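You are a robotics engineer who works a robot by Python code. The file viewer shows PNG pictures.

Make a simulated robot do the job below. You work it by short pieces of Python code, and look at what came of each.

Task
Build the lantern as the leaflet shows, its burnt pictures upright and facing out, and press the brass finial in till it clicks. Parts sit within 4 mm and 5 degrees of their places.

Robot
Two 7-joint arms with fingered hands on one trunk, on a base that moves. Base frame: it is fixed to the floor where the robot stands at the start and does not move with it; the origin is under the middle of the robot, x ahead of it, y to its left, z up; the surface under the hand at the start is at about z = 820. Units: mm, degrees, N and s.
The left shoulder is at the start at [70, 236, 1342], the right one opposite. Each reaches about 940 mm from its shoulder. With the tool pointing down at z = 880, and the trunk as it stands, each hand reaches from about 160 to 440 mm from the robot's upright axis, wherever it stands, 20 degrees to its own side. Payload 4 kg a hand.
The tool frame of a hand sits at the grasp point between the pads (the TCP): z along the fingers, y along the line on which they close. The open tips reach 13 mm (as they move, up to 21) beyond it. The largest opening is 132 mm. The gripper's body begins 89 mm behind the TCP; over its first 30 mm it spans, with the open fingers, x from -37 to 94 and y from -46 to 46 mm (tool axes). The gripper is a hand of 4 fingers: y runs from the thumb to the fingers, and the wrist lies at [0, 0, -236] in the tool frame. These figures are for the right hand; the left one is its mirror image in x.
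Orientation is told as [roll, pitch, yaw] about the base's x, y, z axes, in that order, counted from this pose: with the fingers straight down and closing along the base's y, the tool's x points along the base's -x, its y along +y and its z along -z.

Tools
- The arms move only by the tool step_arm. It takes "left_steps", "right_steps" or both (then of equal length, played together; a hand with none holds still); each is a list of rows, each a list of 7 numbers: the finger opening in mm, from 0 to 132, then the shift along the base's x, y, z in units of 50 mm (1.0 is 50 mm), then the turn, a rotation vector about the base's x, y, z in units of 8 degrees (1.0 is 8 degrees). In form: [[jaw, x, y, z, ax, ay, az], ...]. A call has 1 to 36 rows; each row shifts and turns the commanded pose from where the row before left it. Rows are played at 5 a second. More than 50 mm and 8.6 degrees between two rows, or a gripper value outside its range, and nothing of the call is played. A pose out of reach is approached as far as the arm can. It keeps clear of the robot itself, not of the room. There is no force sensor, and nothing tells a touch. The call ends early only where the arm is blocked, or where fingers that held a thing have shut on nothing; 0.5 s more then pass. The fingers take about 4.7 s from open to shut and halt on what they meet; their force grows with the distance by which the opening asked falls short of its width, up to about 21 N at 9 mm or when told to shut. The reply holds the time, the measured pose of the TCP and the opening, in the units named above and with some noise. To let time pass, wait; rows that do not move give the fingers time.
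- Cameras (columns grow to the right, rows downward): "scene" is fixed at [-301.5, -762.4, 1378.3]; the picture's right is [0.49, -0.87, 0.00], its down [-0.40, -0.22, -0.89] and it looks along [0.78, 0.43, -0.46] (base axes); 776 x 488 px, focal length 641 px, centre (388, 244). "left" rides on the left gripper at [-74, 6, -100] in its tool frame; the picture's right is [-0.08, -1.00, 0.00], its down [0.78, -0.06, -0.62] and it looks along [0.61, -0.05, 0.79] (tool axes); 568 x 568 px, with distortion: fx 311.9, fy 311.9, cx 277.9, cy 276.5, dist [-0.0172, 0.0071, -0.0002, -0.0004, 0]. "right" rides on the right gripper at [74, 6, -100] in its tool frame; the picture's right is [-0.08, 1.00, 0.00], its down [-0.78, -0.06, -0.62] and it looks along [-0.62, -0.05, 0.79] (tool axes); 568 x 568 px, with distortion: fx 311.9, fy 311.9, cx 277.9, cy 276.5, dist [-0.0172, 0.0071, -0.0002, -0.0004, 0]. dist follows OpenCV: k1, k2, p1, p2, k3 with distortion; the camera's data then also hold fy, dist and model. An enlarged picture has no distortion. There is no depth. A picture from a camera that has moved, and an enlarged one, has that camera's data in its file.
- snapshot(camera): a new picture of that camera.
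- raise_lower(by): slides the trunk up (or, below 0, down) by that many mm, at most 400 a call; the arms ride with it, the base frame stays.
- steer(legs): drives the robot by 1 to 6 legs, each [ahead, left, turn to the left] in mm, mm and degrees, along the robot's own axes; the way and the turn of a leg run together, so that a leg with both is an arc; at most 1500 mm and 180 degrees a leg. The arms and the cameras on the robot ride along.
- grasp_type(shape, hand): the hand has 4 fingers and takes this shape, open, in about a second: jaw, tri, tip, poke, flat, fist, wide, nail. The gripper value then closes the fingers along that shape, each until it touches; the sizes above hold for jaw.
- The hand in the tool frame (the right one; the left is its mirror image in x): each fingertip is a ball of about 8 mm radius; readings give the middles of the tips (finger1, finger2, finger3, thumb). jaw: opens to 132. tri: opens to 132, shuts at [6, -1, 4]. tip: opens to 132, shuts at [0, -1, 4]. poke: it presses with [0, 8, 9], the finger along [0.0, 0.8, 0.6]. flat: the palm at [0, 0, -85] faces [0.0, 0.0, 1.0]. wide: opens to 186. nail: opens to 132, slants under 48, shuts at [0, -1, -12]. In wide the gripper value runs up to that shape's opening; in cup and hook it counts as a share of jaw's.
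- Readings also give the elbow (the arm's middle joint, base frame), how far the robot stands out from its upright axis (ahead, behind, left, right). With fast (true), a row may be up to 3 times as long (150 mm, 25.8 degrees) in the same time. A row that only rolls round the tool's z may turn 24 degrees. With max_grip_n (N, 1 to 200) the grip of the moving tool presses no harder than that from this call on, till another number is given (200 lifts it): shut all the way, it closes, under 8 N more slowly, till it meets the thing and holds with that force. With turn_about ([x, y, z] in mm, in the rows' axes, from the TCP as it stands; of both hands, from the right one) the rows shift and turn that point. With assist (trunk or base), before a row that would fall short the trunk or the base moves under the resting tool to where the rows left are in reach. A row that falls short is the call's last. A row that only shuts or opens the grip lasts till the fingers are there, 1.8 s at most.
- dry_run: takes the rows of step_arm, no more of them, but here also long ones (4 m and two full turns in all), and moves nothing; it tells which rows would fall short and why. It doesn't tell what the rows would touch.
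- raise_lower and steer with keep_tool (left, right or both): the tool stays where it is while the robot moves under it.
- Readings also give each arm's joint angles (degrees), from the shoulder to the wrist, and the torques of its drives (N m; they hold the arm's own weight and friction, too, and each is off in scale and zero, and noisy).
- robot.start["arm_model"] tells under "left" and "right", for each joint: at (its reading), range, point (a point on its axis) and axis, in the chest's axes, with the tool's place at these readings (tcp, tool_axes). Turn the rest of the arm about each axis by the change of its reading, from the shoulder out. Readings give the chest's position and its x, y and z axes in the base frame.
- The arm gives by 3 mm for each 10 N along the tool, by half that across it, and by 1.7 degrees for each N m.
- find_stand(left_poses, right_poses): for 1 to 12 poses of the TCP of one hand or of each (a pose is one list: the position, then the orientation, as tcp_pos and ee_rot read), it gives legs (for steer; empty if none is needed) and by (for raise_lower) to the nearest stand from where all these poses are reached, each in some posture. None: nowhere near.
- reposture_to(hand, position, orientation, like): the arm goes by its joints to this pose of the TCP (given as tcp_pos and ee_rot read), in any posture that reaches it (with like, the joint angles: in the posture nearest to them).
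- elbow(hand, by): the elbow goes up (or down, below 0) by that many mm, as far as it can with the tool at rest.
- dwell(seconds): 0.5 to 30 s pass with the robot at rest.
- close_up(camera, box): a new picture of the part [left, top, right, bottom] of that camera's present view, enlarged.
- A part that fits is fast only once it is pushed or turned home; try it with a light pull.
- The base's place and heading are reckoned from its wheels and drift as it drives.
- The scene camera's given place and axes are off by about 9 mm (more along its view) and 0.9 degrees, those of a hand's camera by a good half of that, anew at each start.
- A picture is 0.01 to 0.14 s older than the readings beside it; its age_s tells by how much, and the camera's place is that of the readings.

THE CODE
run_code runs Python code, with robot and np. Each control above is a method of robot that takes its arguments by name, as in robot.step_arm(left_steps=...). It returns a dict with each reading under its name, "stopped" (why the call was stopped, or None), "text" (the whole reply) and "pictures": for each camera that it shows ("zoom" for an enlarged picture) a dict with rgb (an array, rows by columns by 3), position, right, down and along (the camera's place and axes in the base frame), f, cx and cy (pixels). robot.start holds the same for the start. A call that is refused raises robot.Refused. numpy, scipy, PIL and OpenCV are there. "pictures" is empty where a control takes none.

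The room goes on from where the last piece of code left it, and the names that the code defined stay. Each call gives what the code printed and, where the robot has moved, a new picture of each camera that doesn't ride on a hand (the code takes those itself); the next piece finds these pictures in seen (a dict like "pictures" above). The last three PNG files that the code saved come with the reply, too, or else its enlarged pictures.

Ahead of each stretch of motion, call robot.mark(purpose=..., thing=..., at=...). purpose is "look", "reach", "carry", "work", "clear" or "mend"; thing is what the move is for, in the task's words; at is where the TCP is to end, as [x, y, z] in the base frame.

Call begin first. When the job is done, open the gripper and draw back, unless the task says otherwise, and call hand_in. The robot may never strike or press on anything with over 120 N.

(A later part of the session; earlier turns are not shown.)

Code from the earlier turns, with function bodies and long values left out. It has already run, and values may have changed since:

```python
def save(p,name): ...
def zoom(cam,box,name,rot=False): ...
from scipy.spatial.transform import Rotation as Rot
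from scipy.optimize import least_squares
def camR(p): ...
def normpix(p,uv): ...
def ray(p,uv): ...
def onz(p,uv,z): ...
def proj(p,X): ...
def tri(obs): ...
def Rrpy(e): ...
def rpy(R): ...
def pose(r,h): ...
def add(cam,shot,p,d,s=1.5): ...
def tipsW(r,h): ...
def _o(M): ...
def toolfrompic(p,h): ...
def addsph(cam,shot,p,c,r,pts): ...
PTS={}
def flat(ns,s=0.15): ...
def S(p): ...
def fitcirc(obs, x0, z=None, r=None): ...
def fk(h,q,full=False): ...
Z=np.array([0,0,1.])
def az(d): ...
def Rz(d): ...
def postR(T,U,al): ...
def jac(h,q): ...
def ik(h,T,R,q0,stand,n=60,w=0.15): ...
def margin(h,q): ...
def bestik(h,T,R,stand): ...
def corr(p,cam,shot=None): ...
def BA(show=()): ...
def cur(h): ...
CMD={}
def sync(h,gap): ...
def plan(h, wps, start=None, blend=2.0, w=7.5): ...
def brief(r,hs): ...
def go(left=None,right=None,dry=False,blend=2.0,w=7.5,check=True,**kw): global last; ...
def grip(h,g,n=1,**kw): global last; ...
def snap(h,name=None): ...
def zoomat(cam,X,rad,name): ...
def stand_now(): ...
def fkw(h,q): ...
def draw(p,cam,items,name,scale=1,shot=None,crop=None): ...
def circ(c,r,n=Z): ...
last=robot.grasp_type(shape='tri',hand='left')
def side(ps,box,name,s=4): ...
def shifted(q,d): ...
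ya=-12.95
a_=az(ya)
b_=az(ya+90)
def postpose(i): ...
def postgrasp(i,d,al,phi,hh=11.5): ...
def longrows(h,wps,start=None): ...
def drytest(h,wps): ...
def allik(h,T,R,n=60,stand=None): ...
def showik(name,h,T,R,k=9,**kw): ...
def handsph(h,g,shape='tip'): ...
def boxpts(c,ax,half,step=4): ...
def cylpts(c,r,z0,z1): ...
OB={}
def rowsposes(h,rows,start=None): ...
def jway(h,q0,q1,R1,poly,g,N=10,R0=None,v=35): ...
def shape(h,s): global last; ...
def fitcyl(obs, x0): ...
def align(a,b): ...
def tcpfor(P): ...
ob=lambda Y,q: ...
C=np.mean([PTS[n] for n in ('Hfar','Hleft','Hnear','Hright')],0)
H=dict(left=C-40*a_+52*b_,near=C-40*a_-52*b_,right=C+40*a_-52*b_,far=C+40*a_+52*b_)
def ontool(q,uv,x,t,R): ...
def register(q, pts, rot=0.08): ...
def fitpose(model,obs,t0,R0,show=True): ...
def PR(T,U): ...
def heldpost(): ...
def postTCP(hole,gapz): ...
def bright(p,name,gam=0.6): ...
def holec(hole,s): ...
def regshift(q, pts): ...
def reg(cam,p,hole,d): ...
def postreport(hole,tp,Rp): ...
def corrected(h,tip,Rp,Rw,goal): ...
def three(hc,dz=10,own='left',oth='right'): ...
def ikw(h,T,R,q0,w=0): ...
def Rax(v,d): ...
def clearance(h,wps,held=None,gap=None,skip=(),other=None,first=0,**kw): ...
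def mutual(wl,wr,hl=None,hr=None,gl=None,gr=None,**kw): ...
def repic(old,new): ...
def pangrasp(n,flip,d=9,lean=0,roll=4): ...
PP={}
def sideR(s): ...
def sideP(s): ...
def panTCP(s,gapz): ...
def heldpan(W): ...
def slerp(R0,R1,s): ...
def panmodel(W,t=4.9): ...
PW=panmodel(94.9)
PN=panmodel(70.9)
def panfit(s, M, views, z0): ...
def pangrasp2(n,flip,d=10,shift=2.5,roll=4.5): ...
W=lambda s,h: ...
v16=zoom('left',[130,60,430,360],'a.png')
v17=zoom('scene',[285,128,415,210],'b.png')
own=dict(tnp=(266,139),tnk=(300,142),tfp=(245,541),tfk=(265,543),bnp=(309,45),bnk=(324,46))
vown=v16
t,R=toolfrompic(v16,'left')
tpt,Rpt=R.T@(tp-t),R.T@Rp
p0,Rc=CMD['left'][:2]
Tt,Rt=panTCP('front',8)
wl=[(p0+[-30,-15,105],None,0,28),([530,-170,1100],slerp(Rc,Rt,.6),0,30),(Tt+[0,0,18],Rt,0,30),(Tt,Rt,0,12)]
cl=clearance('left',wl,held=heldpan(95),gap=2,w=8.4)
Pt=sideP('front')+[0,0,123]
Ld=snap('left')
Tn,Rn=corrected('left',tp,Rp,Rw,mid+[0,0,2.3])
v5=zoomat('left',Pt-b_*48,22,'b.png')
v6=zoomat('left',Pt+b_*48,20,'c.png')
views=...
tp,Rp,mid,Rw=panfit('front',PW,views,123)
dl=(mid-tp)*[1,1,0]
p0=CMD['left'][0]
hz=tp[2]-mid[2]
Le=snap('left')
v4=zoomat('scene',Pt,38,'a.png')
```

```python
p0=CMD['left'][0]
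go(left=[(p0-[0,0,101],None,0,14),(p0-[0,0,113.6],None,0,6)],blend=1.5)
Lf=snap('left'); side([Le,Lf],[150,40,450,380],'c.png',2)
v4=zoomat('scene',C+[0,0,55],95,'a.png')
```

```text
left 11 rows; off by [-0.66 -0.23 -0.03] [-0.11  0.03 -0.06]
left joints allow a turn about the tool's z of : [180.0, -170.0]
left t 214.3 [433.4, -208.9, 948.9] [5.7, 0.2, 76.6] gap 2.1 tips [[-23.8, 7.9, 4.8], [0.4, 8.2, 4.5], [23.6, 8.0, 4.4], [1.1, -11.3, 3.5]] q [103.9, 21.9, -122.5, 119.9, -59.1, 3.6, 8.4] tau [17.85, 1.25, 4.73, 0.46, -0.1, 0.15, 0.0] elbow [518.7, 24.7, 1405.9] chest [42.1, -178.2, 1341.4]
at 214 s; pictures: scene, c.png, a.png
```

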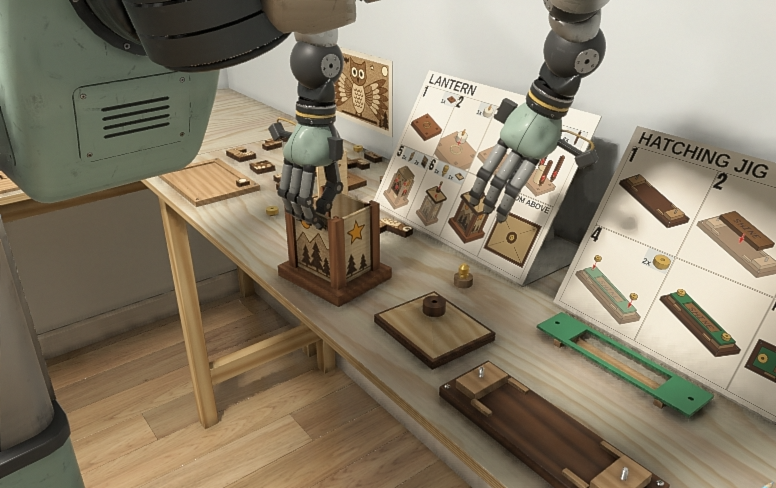

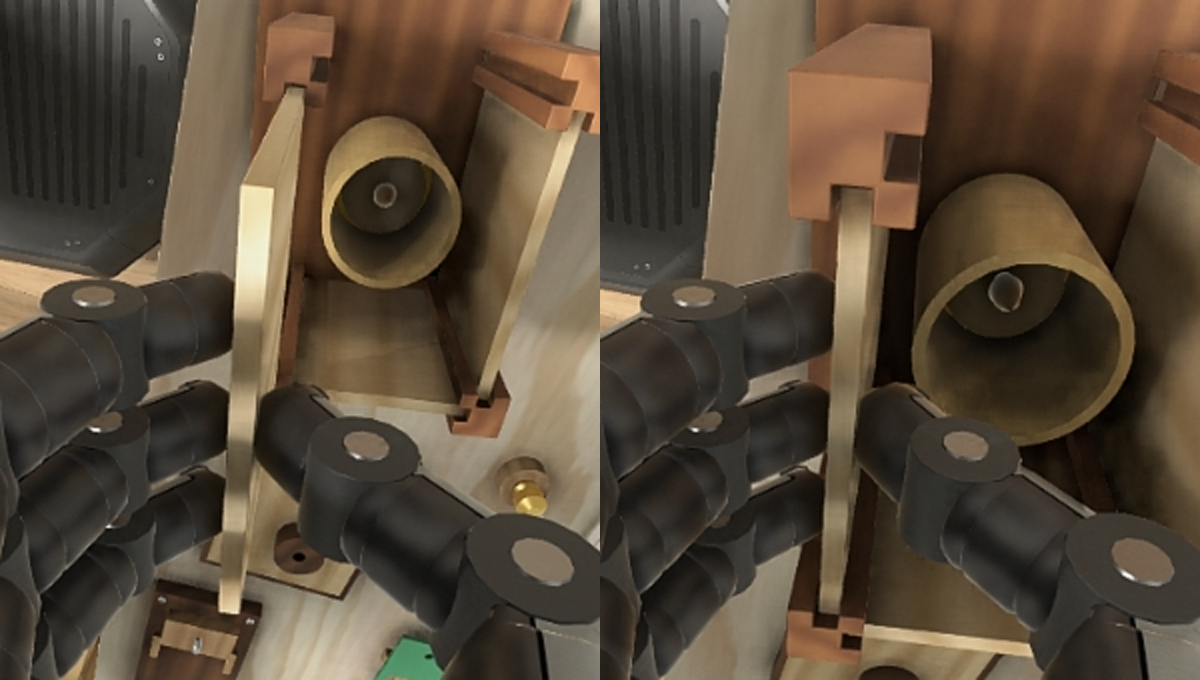

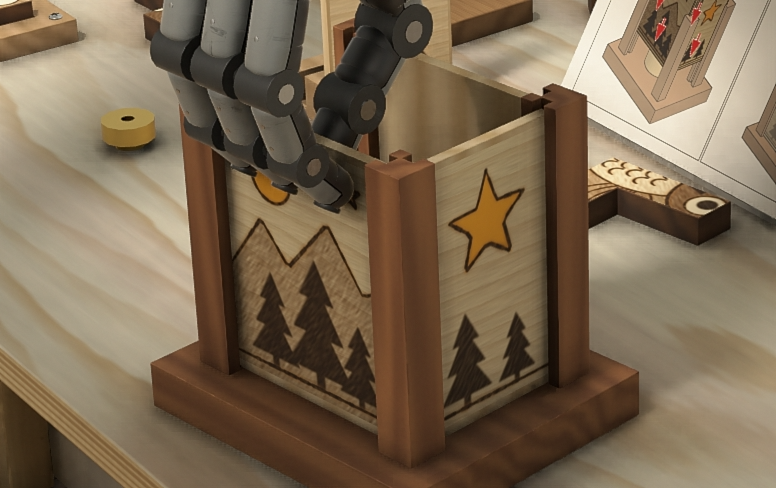

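```python
v4=zoomat('scene',H['right']+[0,0,60],72,'a.png'); bright(v4,'a.png',0.7)
v5=zoomat('right',sideP('back')+[0,0,60],85,'b.png')
v6=zoomat('left',H['right']+[0,0,118],25,'c.png')
```

```text
at 214 s; pictures: a.png, b.png, c.png
```

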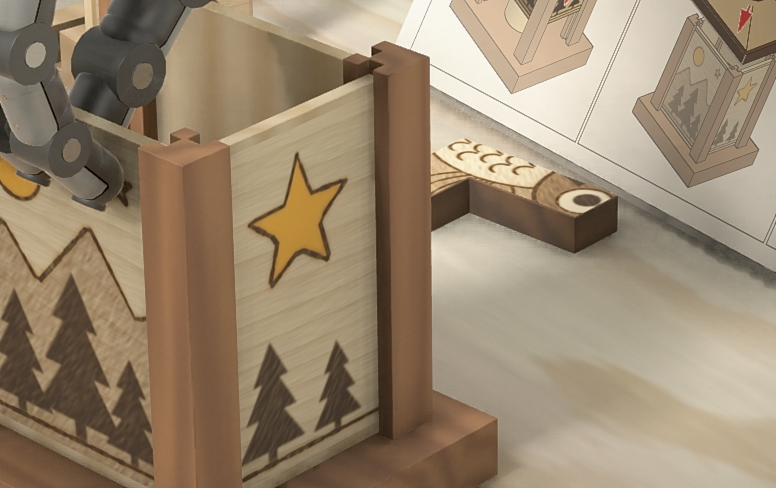

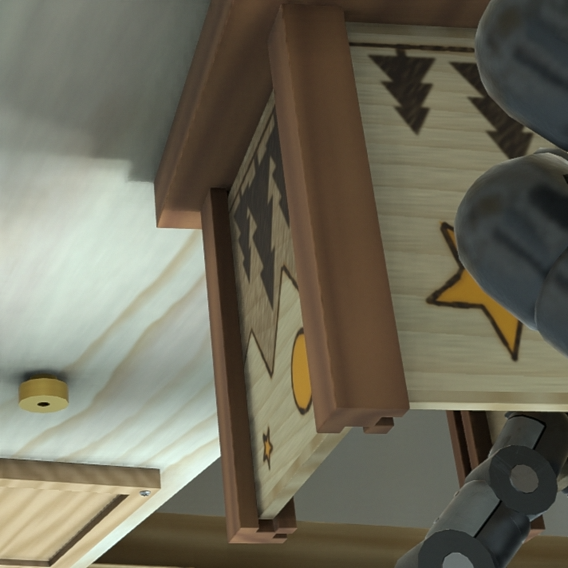

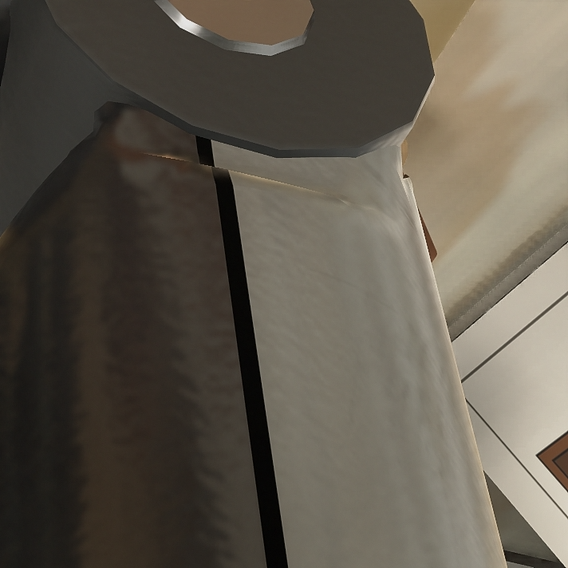

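```python
def boxlines(c,R,half,col):
    out=[]
    for i in range(3):
        for s1 in (-1,1):
            for s2 in (-1,1):
                v=np.zeros((2,3)); v[:,i]=[-1,1]; v[:,(i+1)%3]=s1; v[:,(i+2)%3]=s2; out.append((np.array(c)+(v*half)@R.T,col))
    return out
def lanternlines(): return sum([boxlines(H[k]+[0,0,60],Rz(ya),[9,9,60],(0,255,0)) for k in H],[])+boxlines(C-[0,0,10],Rz(ya),[62.5,75,10],(0,255,255))
draw(v4,'scene',lanternlines(),'c.png')
OB['panFront']=boxpts(sideP('front')+[0,0,58.5],sideR('front'),np.array([47,2.5,58.5]),4)
gC,RC=pangrasp2('C',True,shift=0); print(gC,rpy(RC))
sync('left',0); p0,Rc=CMD['left'][:2]
robot.mark(purpose='clear',thing='panel',at=(p0+[0,0,45]).tolist())
grip('left',15)
robot.mark(purpose='reach',thing='panel',at=gC.tolist())
go(left=[(p0+[0,0,52],None,15,20),(gC+[-30,-20,55],slerp(Rc,RC,.95),15,30),(gC+[0,0,30],RC,15,20)],w=8.4)
v16=zoom('left',[130,0,470,340],'a.png')
v17=zoom('scene',[296,125,372,188],'b.png')
```

```text
[707.38 -58.7  936.42] [  4.33   0.   156.34]
left joints allow a turn about the tool's z of : [180.0, -170.0]
left t 215.6 [432.1, -208.6, 949.2] [5.7, 0.2, 76.6] gap 14.8 tips [[-23.7, 15.9, 6.2], [-0.2, 14.8, 5.3], [22.7, 15.7, 5.8], [-0.4, -17.0, 3.1]] q [103.8, 21.8, -122.5, 119.9, -59.1, 3.5, 8.4] tau [17.13, 0.68, 5.02, -0.22, -0.03, 0.23, 0.06] elbow [519.5, 23.4, 1402.1] chest [43.3, -179.5, 1341.2]
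left 17 rows; off by [ 0.42  0.1  -2.02] [ 0.15  0.26 -0.24]
left joints allow a turn about the tool's z of : [210.0, -150.0]
left t 219.5 [707.8, -58.6, 964.4] [4.3, -0.3, 156.1] gap 14.9 tips [[-22.6, 16.3, 5.0], [-0.2, 14.8, 5.3], [22.7, 15.7, 5.8], [-0.4, -17.0, 3.1]] q [103.1, 39.6, -126.0, 79.4, -62.2, 18.4, 34.6] tau [20.89, 0.15, 5.08, -2.36, 0.15, 0.01, -0.03] elbow [507.8, 130.7, 1387.1] chest [43.7, -177.7, 1340.9]
at 219 s; pictures: scene, c.png, a.png, b.png
```

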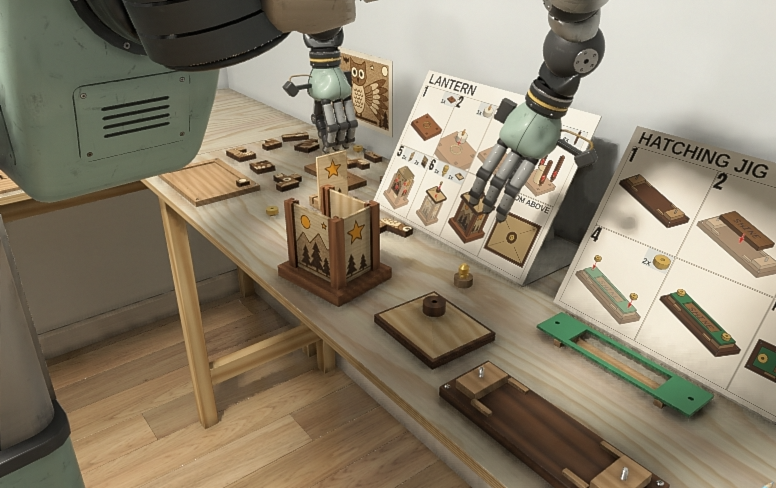

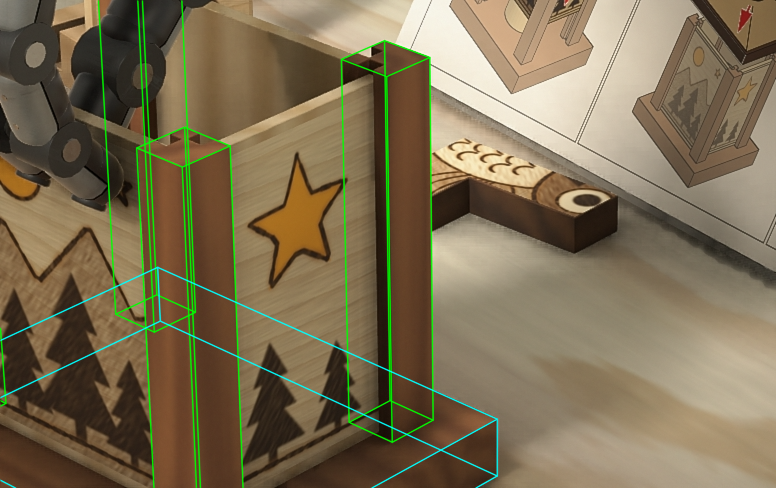

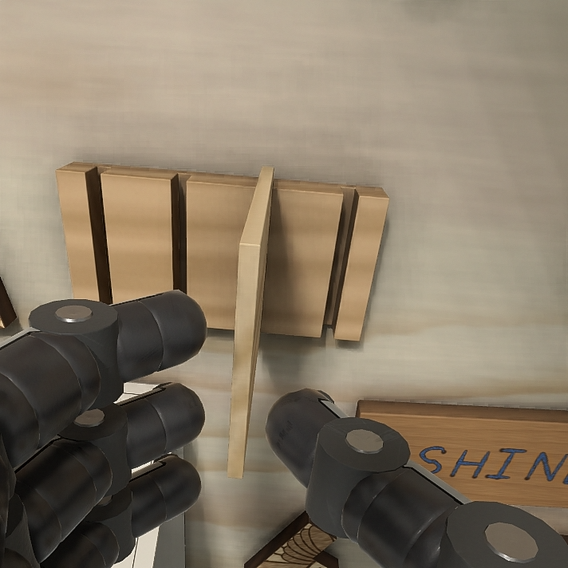

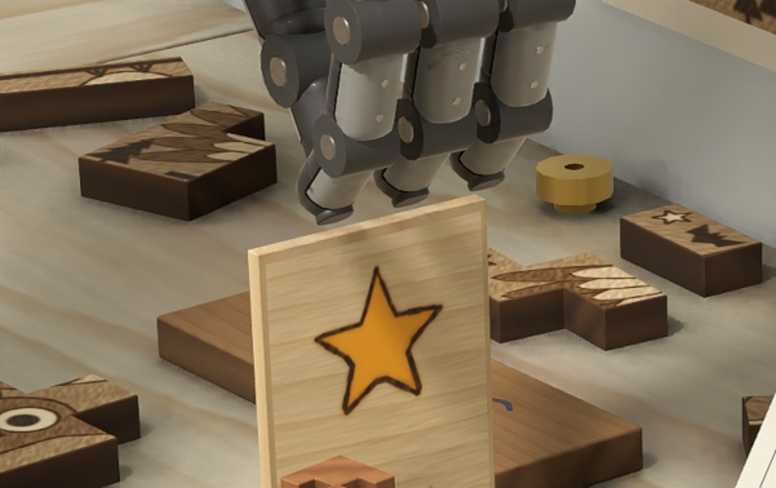

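```python
q=corr(v16,'left')
PP['C']=fitpose(PN,[(q,dict(tnp=(239,243),tnk=(261,245),tfp=(226,477),tfk=(242,478),bnp=(261,167),bnk=(274,167)))],*PP['C'])
print(PP['C'][0]+PP['C'][1][:,2]*117,Rot.from_matrix(PP['C'][1]).as_euler('xyz',degrees=True))
gC,RC=pangrasp2('C',True,shift=0,d=9.5); gC=gC-RC[:,0]*0.7; t,R=toolfrompic(v16,'left'); print(t,last['left_tcp_pos']); CMD['left']=[t,cur('left')[1],15]
go(left=[(gC+[0,0,20],RC,15,10),(gC,RC,15,8)],blend=1.2)
grip('left',0,max_grip_n=8)
Lb=snap('left')
robot.mark(purpose='carry',thing='panel',at=(sideP('left')+[0,0,110]).tolist())
go(left=[(gC+[0,0,38],None,0,9)],blend=1.2)
Lc=snap('left')
v16=zoom('left',[130,60,430,360],'a.png')
v17=zoom('scene',[275,122,405,204],'b.png')
```

```text
res [[0.5, 0.0], [-0.6, -0.1], [0.3, -0.2], [-0.3, 0.3], [0.5, -0.6], [-0.5, 0.5]]
[708.19 -58.4  940.89] [ -0.23  -0.11 -23.29]
[709.69 -58.58 965.01] [707.8, -58.6, 964.4]
left 5 rows; off by [-2.37 -0.2   0.8 ] [ 0.01 -0.33  0.29]
left joints allow a turn about the tool's z of : [210.0, -150.0]
left t 221.3 [705.2, -58.3, 936.6] [4.6, 0.3, 157.0] gap 14.9 tips [[-22.6, 16.3, 5.0], [-0.2, 14.8, 5.3], [22.7, 15.7, 5.8], [-0.4, -17.0, 3.1]] q [99.6, 40.1, -125.5, 79.0, -59.3, 16.2, 35.3] tau [20.44, -0.37, 5.86, -1.82, 0.09, 0.07, 0.14] elbow [506.3, 133.3, 1370.2] chest [43.8, -177.7, 1340.9]
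left joints allow a turn about the tool's z of : [210.0, -150.0]
left t 222.7 [705.0, -58.5, 936.4] [4.6, 0.3, 157.0] gap 2.3 tips [[-23.6, 8.8, 4.5], [-0.3, 8.4, 5.3], [22.7, 8.0, 5.2], [0.3, -11.9, 2.8]] q [99.6, 40.1, -125.5, 79.0, -59.3, 16.2, 35.3] tau [20.79, 0.07, 5.37, -1.39, 0.12, 0.09, 0.04] elbow [506.3, 133.3, 1370.2] chest [43.8, -177.7, 1340.9]
left 6 rows; off by [-2.47  0.1   1.  ] [-0.09 -0.29  0.39]
left joints allow a turn about the tool's z of : [210.0, -140.0]
left t 224.2 [705.1, -58.0, 974.8] [4.7, 0.3, 157.1] gap 2.8 tips [[-23.6, 8.8, 4.5], [-0.3, 8.4, 5.3], [22.7, 8.0, 5.2], [0.3, -11.9, 2.8]] q [103.6, 41.4, -124.3, 81.2, -63.4, 17.4, 35.4] tau [20.51, -0.54, 5.17, -1.93, 0.05, 0.18, 0.04] elbow [505.4, 140.2, 1388.9] chest [43.7, -177.7, 1340.9]
at 224 s; pictures: scene, a.png, b.png
```

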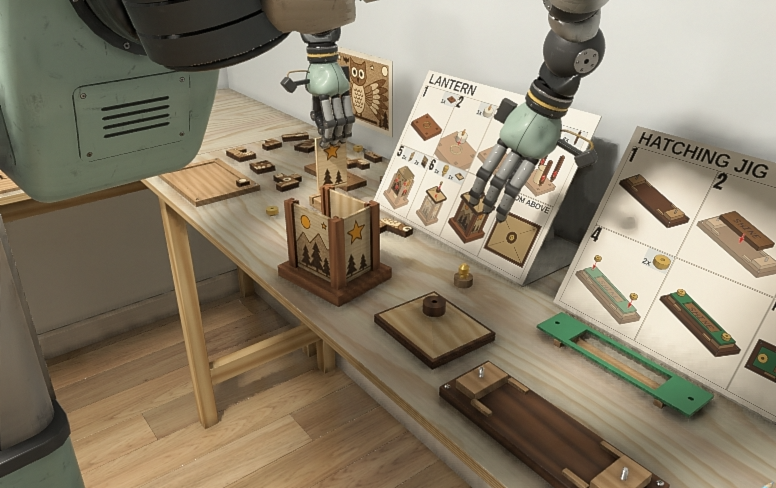

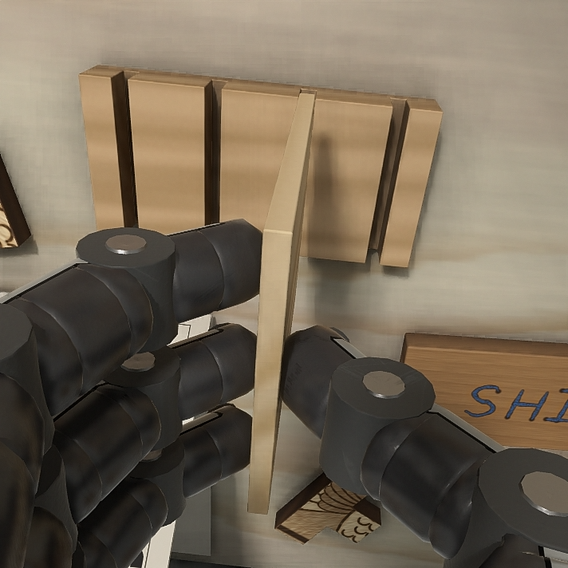

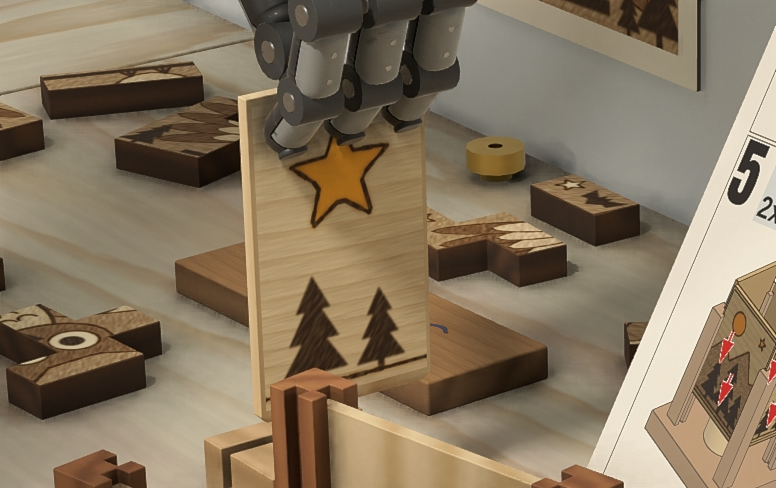

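```python
own=dict(tnp=(263,230),tnk=(293,233),tfp=(247,512),tfk=(268,514),bnp=(301,93),bnk=(315,94)); vown=v16
tp,Rp=fitpose(PN,[(corr(v16,'left'),own),(S(v17),dict(tnk=(237,97),tnp=(246,100),bfp=(428,372),bnk=(255,413),bnp=(263,417)))],PP['C'][0]+[0,0,38],Rz(-23))
print(tp,Rot.from_matrix(Rp).as_euler('xyz',degrees=True))
t,R=toolfrompic(v16,'left'); tpt,Rpt=R.T@(tp-t),R.T@Rp; print(tpt,tpt+Rpt[:,2]*107)
OB['rack']=boxpts([699,-74,834],Rz(-23),np.array([30,62,14.]),5)
sync('left',0); p0,Rc=CMD['left'][:2]; Tt,Rt=panTCP('left',8); print(Tt,rpy(Rt),rpy(slerp(Rc,Rt,.5)))
wl=[([640,-85,1070],slerp(Rc,Rt,.35),0,30),([560,-130,1096],slerp(Rc,Rt,.7),0,30),(Tt+[0,0,16],Rt,0,30),(Tt,Rt,0,12)]
cl=clearance('left',wl,held=heldpan(71),gap=2,w=8.4)
assert cl['rack']>8 and cl['panBack']>8 and rpy(slerp(Rc,Rt,.5))[2]>0
go(left=wl,w=8.4)
Pt=sideP('left')+[0,0,123]
Ld=snap('left')
v4=zoomat('scene',Pt,34,'a.png'); v5=zoomat('right',Pt,58,'b.png'); v6=zoomat('left',Pt+a_*36,20,'c.png')
```

```text
res [[0.2, -0.1], [-0.7, -0.2], [0.9, -0.5], [-0.2, -0.3], [-0.4, -0.0], [0.9, 0.5], [0.9, -1.8], [-0.2, -1.1], [4.2, -1.0], [-0.8, 1.2], [-1.1, 1.7]]
[707.06 -56.78 863.88] [  0.19   0.27 -22.81]
[  0.36 -10.38 110.98] [ 1.29 -1.16  4.39]
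[ 485.97 -164.11 1079.16] [  4.94   0.49 -13.33] [ 4.94  0.28 71.81]
left 24 rows; clearance {'rack': (16.8, 1, [22, -10, 109]), 'postL': (6.0, 24, [34, -10, 109]), 'postF': (6.0, 24, [-33, -10, 109]), 'panBack': (10.5, 24, [-33, -10, 109]), 'panFront': (10.5, 24, [34, -10, 109]), 'table': (44.8, 1, [34, -10, 109])}
left 24 rows; off by [ 0.13 -1.79 -0.66] [-0.09  0.23  0.03]
left joints allow a turn about the tool's z of : [90.0, -250.0]
left t 229.5 [486.1, -165.9, 1078.5] [4.8, 0.7, -13.3] gap 2.4 tips [[-23.6, 8.8, 4.5], [-0.3, 8.4, 5.3], [23.6, 6.7, 5.0], [0.3, -11.9, 2.8]] q [128.7, 25.4, -126.6, 125.6, -60.8, 19.3, -82.6] tau [15.52, 0.14, 4.3, -2.59, -0.18, -0.07, 0.18] elbow [468.7, 64.6, 1528.8] chest [43.1, -178.2, 1341.5]
at 229 s; pictures: scene, a.png, b.png, c.png
```

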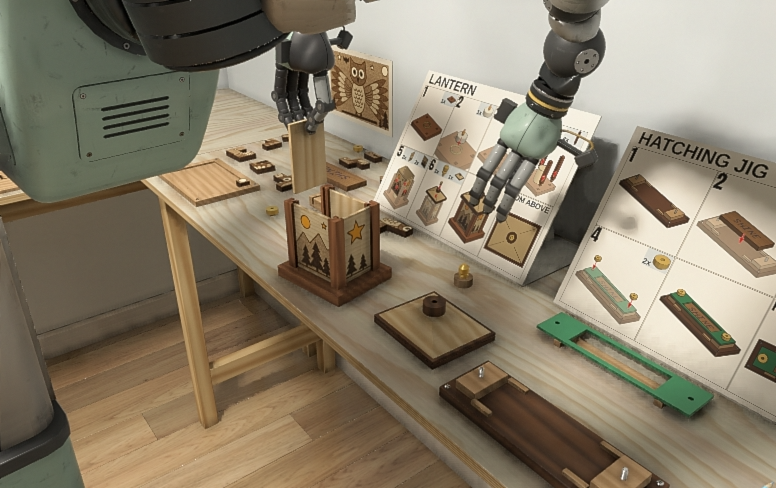

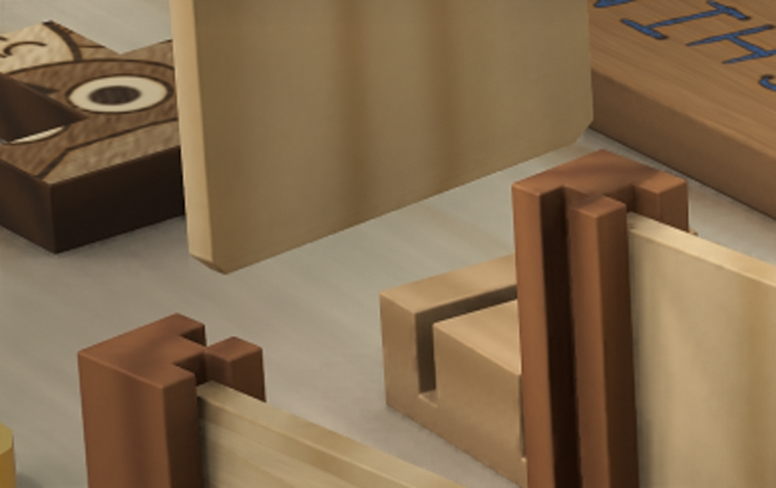

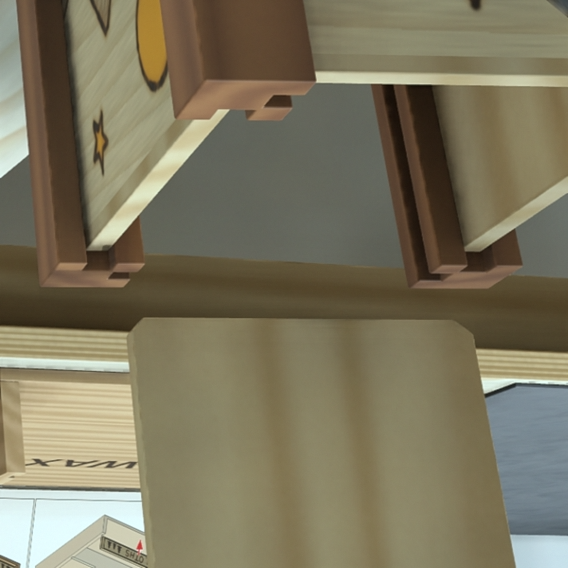

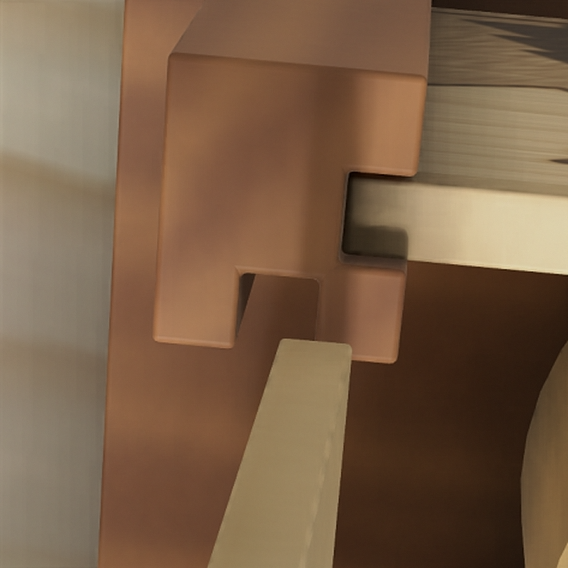

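```python
sv=dict(left={'-+':(77,353),'--':(160,387),'+-':(263,347),'++':(180,313)},far={'-+':(511,184),'--':(597,215),'+-':(688,180),'++':(601,150)})
views=[('scene',v4,sv,dict(bfp=(189,255),bfk=(212,263),cfk=(225,274),bnk=(594,123),cnk=(578,143))),
('right',v5,dict(far={'+-':(58,264),'++':(40,287),'-+':(125,288),'--':(145,263)},left={'++':(408,288),'--':(523,265),'-+':(491,289)}),dict(cnk=(143,317),cfk=(456,321),bfk=(474,336),bnp=(127,337))),
('left',v6,dict(far={'++':(168,52),'+-':(427,74),'--':(395,364),'-+':(153,341)}),dict(bnp=(281,338),bnk=(352,344))),
('left',repic(vown,v6),{},{k:v for k,v in own.items() if k[0]=='t'})]
tp,Rp,mid,Rw=panfit('left',PN,views,127)
assert np.linalg.norm((tp-mid)[:2])<5
Tn,Rn=corrected('left',tp,Rp,Rw,mid+[0,0,2.3])
go(left=[(Tn,Rn,0,3.5)],blend=1)
v4=zoomat('scene',Pt,34,'a.png'); v5=zoomat('right',Pt,58,'b.png'); v6=zoomat('left',Pt+a_*36,20,'c.png')
```

```text
res [0, -2, 1, 0, 0, 1, -2, 0, 1, 0, 0, 1, 0, 0, 2, -2, -2, -1, -2, 1, 0, 2, 1, -2, -1, 2, 0, 0, 0, -1, -1, -1, 0, 1, 1, 0, 2, 1, -2, -1, 1, 1, 0, 0, 0, 0, -1, 1, 1, 3, -3, 3, 0, -3, 1, -1, 1, -1, 0, 0, 0, -1, -1, -1, 2, 3, 1, 3]
cam [[-0.0, 0.0, 0.0], [0.2, -0.4, 0.6], [0.0, -0.6, -1.5]] posts {'far': [0.19, 0.1, 0.01, 0.23], 'left': [0.27, -0.07, -0.07, -0.31]}
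off along,inward,up [1.13 3.39 9.93] turn [ 0.62 -0.47  0.03] ends inward f,n [3.41, 3.38] span 79.93
left 4 rows; off by [-0.19 -1.19  1.43] [-0.1  -0.11 -0.15]
left joints allow a turn about the tool's z of : [90.0, -250.0]
left t 230.4 [486.5, -163.2, 1073.0] [5.5, -0.1, -13.5] gap 2.4 tips [[-23.6, 8.8, 4.5], [-0.3, 8.4, 5.3], [23.6, 6.7, 5.0], [0.3, -11.9, 2.8]] q [127.9, 24.9, -127.1, 125.9, -60.9, 17.6, -82.1] tau [16.17, 0.39, 3.99, -1.97, -0.24, 0.03, 0.17] elbow [470.7, 60.9, 1526.9] chest [43.3, -178.3, 1341.5]
at 230 s; pictures: scene, a.png, b.png, c.png
```

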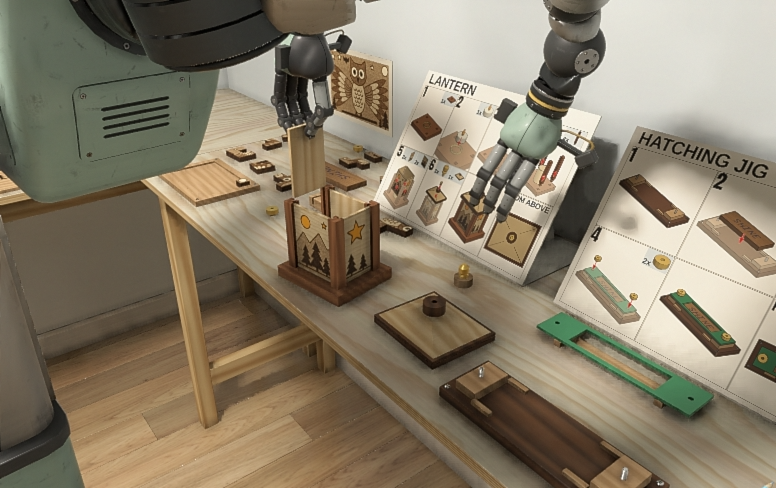

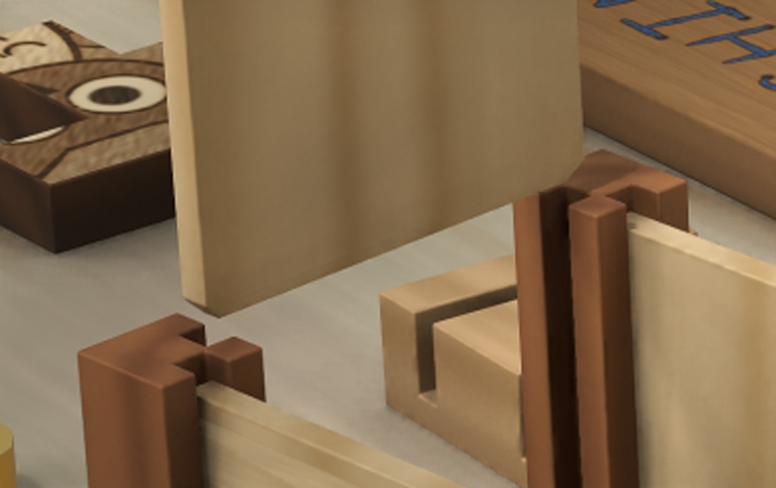

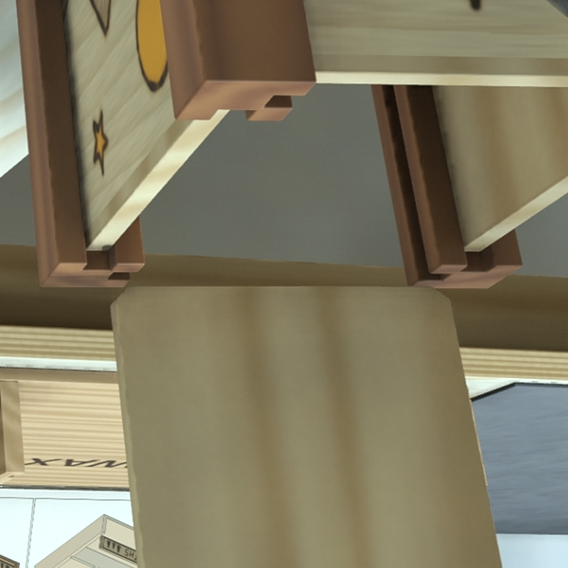

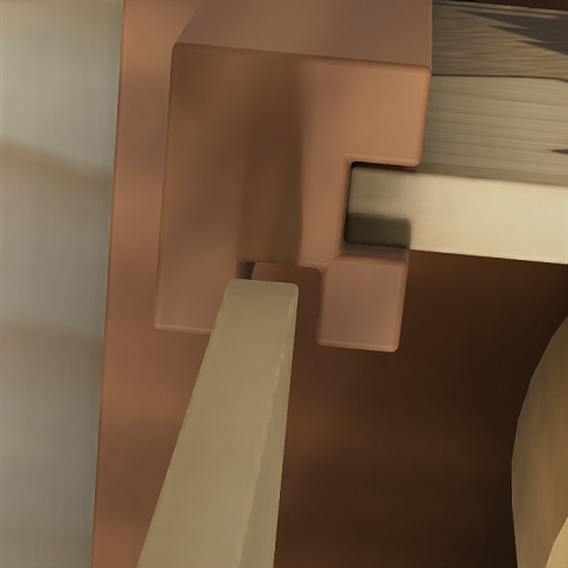

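```python
views=[('scene',v4,dict(left=sv['left'],far={'--':(597,215),'+-':(688,180),'++':(601,150)}),dict(bfp=(182,298),bfk=(204,306),cfk=(217,317),bnk=(584,164),cnk=(568,184))),
('right',v5,dict(far={'+-':(58,264),'++':(40,287),'--':(145,263)},left={'++':(408,288),'--':(523,265),'-+':(491,289)}),dict(cnk=(126,286),cfk=(433,287),bfk=(451,302),bnp=(110,305))),
('left',v6,dict(far={'++':(173,42),'+-':(432,66),'--':(399,353),'-+':(155,328)}),dict(bnp=(228,278),bnk=(298,284))),
('left',repic(vown,v6),{},{k:v for k,v in own.items() if k[0]=='t'})]
tp,Rp,mid,Rw=panfit('left',PN,views,123)
print(tp,mid)
```

```text
res [0, -2, 2, 0, 0, 1, -2, 0, 1, 1, 1, 0, 3, -1, -3, 0, -2, 1, 0, 2, 0, -5, -2, -1, 0, 0, 0, 0, 0, 1, 1, 0, 1, 1, -3, -1, 2, 0, 0, 0, 0, -2, 0, 1, 1, 2, -1, 1, -2, -2, 0, 0, 1, -1, 0, 0, 0, -2, -1, -2, 1, 3, 1, 4]
cam [[-0.0, 0.0, 0.1], [-0.4, -0.2, 0.2], [0.0, -0.2, -1.7]] posts {'far': [0.32, 0.01, -0.02, 0.19], 'left': [0.3, -0.05, -0.07, -0.29]}
off along,inward,up [-0.34 -1.01  2.18] turn [-0.23  0.08  0.13] ends inward f,n [-0.93, -1.1] span 80.03
[ 485.36 -163.73  961.84] [ 484.8  -164.64  959.66]
at 230 s; pictures: none, as the robot has not moved
```

```python
dl=(mid-tp)*[1,1,0]; p0=CMD['left'][0].copy(); hz=tp[2]-mid[2]
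robot.mark(purpose='carry',thing='left star panel',at=(p0+dl-[0,0,hz+7+113.6]).round(1).tolist())
go(left=[(p0+dl-[0,0,1],None,0,1.5),(p0+dl-[0,0,hz+7],None,0,3.5)],blend=1)
w1=zoomat('scene',mid,60,'w1.png'); w2=snap('left','w2.png'); w3=zoomat('right',mid,60,'w3.png')
```

```text
left 5 rows; off by [-1.03 -0.98 -0.59] [-0.12 -0.21 -0.15]
left joints allow a turn about the tool's z of : [90.0, -250.0]
left t 232.4 [485.1, -163.9, 1061.8] [5.5, -0.2, -13.5] gap 2.2 tips [[-23.6, 8.8, 4.5], [-0.3, 8.4, 5.3], [23.6, 6.7, 5.0], [0.3, -11.9, 2.8]] q [126.7, 24.5, -127.4, 125.8, -60.5, 16.3, -81.8] tau [16.53, 0.87, 4.38, -2.53, -0.22, 0.13, 0.11] elbow [471.9, 56.5, 1518.9] chest [43.2, -178.4, 1341.5]
at 232 s; pictures: scene, w1.png, w2.png, w3.png
```

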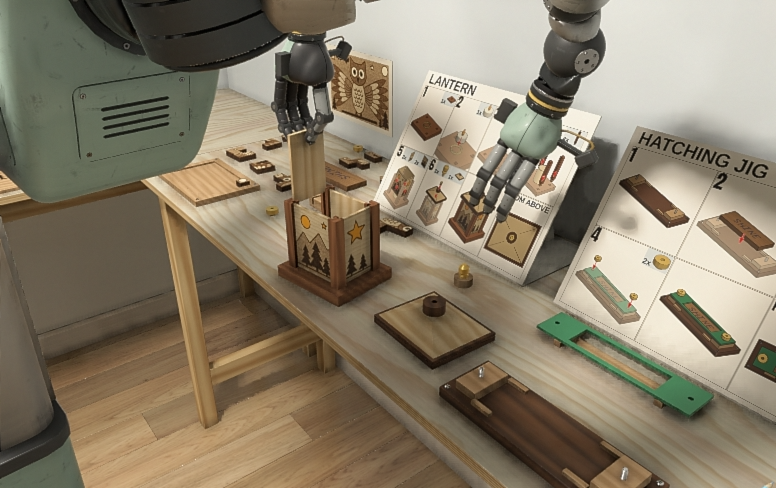

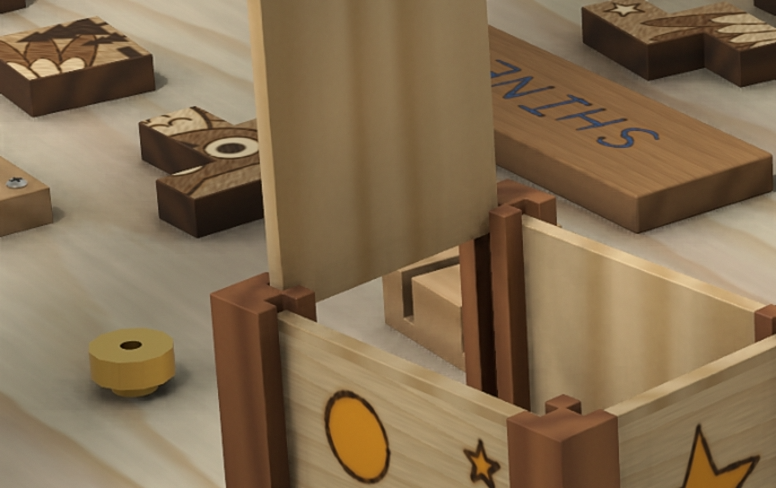

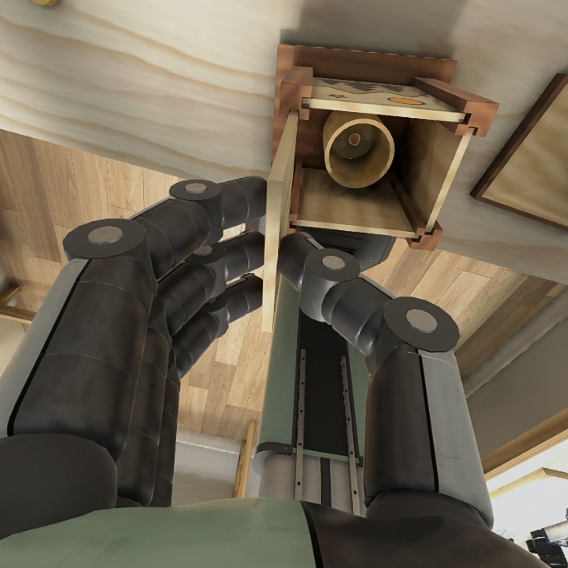

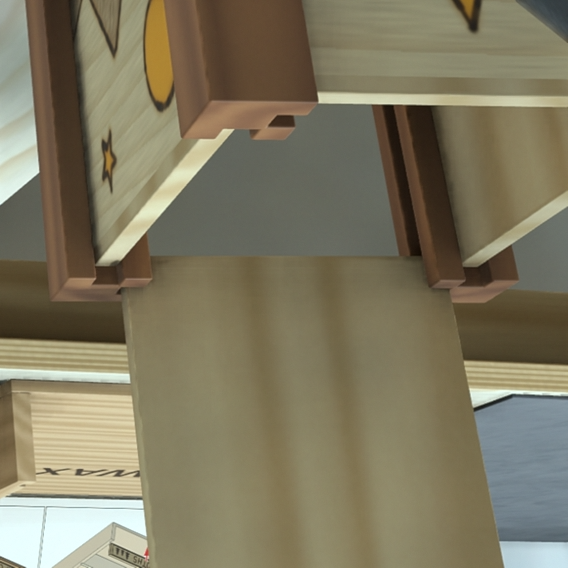

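```python
p0=CMD['left'][0].copy()
go(left=[(p0-[0,0,95],None,0,14),(p0-[0,0,113.6],None,0,6)],blend=1)
w1=zoomat('scene',mid,60,'w1.png'); w2=snap('left','w2.png'); w3=zoomat('right',mid,60,'w3.png')
```

```text
left 11 rows; off by [-0.83 -1.68  0.21] [-0.12 -0.21 -0.15]
left joints allow a turn about the tool's z of : [90.0, -260.0]
left t 234.9 [485.3, -164.6, 949.0] [5.5, -0.2, -13.5] gap 2.6 tips [[-23.6, 8.8, 4.5], [-0.3, 8.4, 5.3], [23.5, 7.6, 5.0], [-0.4, -10.2, 2.8]] q [107.4, 23.6, -128.0, 119.3, -61.1, 0.0, -85.2] tau [17.67, 1.51, 4.17, 0.59, -0.15, -0.05, 0.1] elbow [514.7, 38.3, 1422.4] chest [42.3, -178.7, 1343.0]
at 235 s; pictures: scene, w1.png, w2.png, w3.png
```

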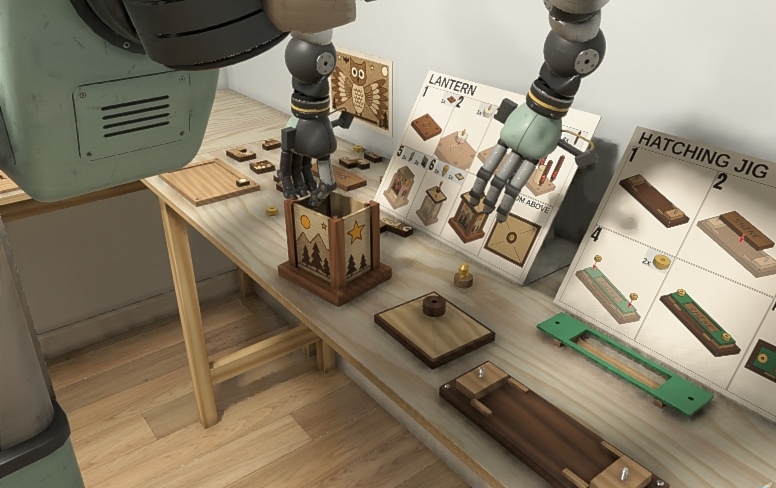

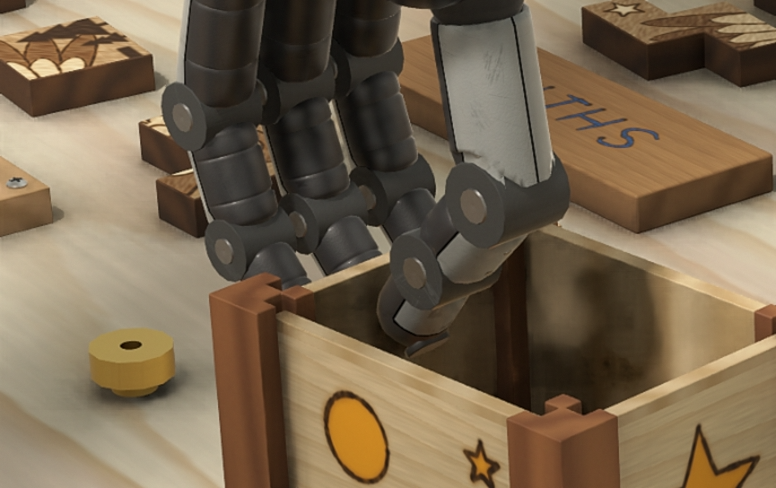

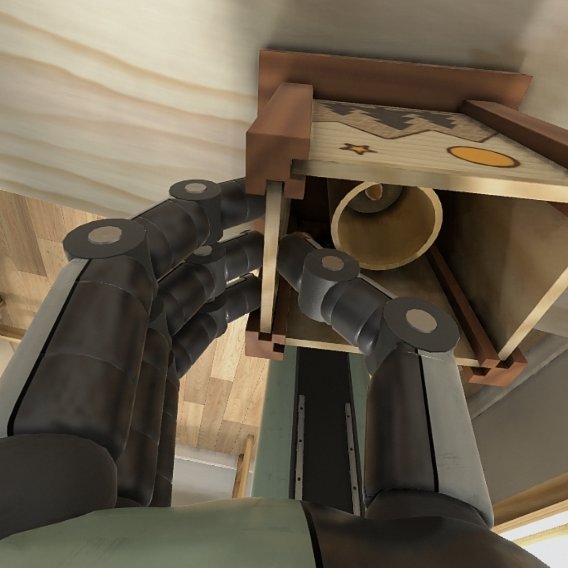

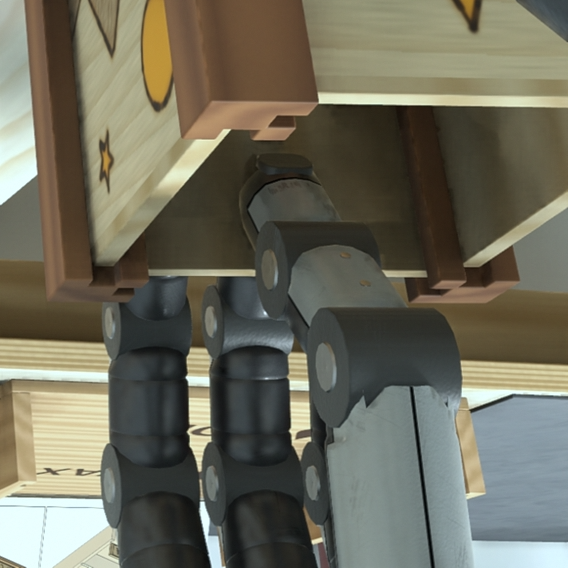

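```python
r1=zoomat('scene',PTS['K']-[0,0,25],110,'r1.png'); r2=zoomat('scene',PTS['fin']-[0,0,18],34,'r2.png'); r3=zoom('scene',[405,155,475,235],'r3.png')
```

```text
at 235 s; pictures: r1.png, r2.png, r3.png
```

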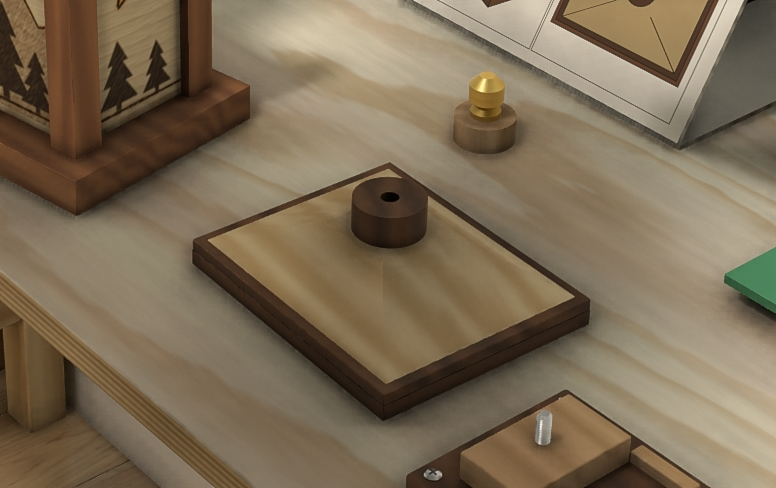

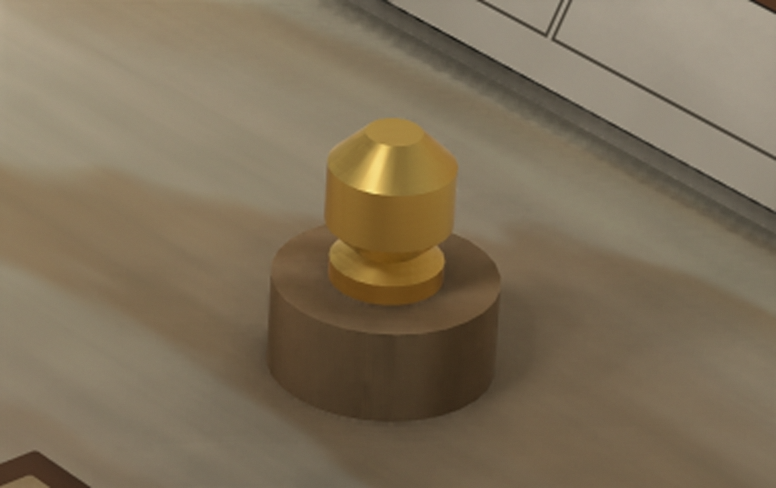

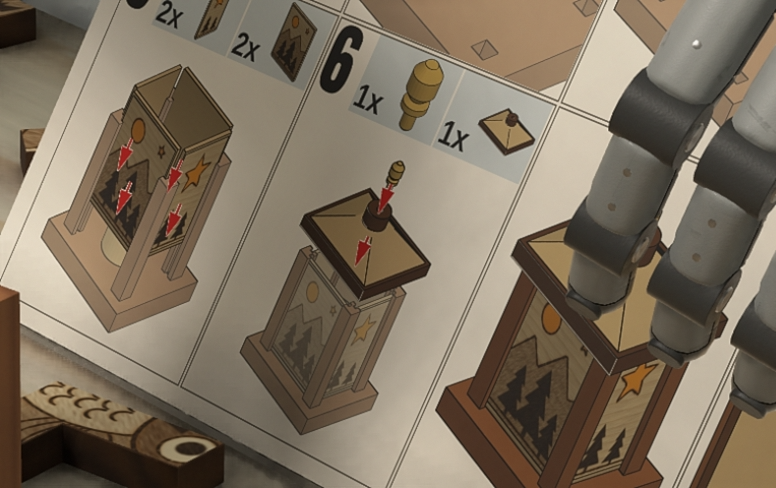

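```python
qr=corr(r1,'scene')
obs={'tl':(193,240),'tf':(389,163),'tr':(590,298),'tn':(384,399),'bl':(193,263),'bn':(384,420),'br':(589,323)}
def roofpts(x):
    c=np.array([x[0],x[1],819.75]); A=az(x[2]);B=az(x[2]+90); s={'l':(-1,1),'f':(1,1),'r':(1,-1),'n':(-1,-1)}
    return {k:c+s[k[1]][0]*x[3]/2*A+s[k[1]][1]*x[4]/2*B+(x[5] if k[0]=='t' else 0)*Z for k in obs}
s=least_squares(lambda x:(proj(qr,list(roofpts(x).values()))-np.array(list(obs.values()))).ravel(),[410,-433,-25,120,144,14]); print(s.x,s.fun.round(1))
k1=zoomat('scene',PTS['K']-[0,0,10],32,'k1.png')
RP=roofpts(s.x)
k2=zoomat('scene',RP['tn'],32,'k2.png'); k3=snap('right','k3.png')
print(OB.keys())
```

```text
[ 411.13 -432.61  -25.21  117.71  141.79   12.41] [-0.7  0.9  0.3 -0.   0.8  1.9  0.6 -2.5 -0.4  0.1 -0.3  0.2 -0.3 -0.3]
dict_keys(['rack', 'leaflet', 'base', 'roof', 'finial', 'shade', 'postR', 'postN', 'postL', 'postF', 'panBack', 'panRight', 'panFront'])
at 235 s; pictures: k1.png, k2.png, k3.png
```

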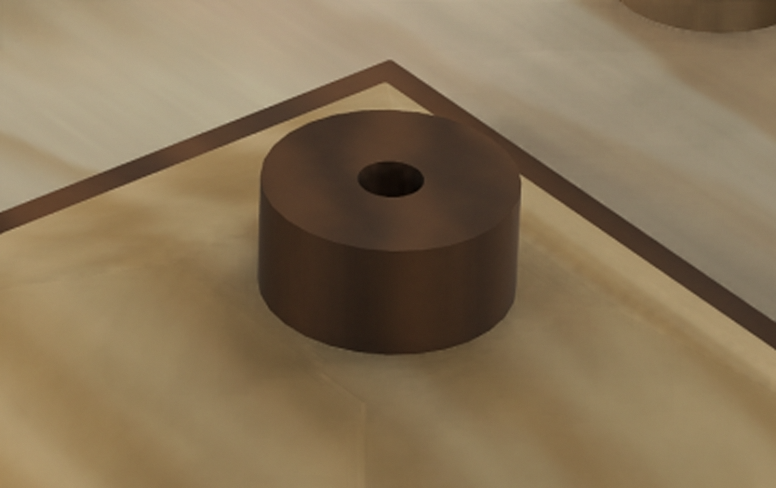

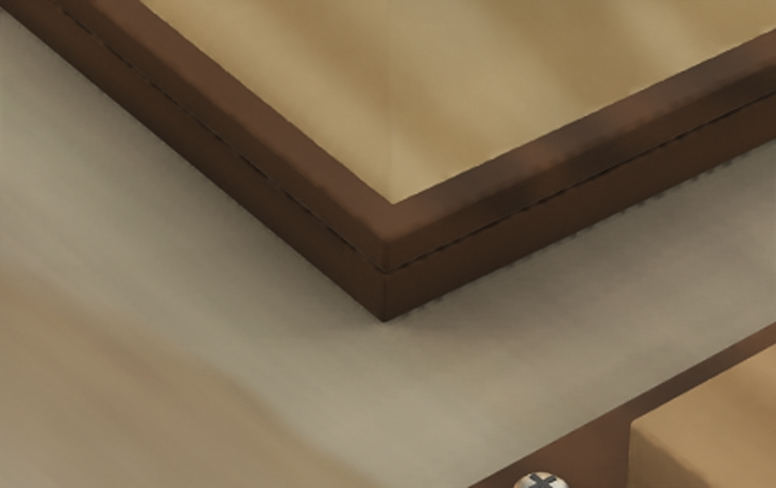

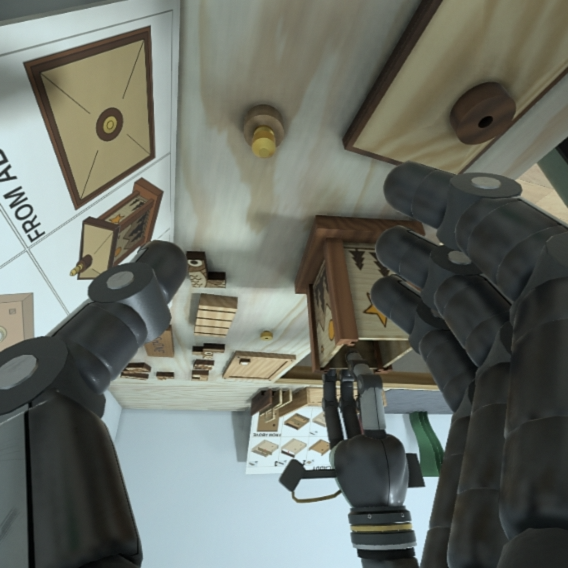

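```python
k4=zoom('right',[228,95,300,167],'k4.png'); k5=zoom('right',[435,65,531,161],'k5.png'); k6=zoom('right',[290,0,568,278],'k6.png')
```

```text
at 235 s; pictures: k4.png, k5.png, k6.png
```

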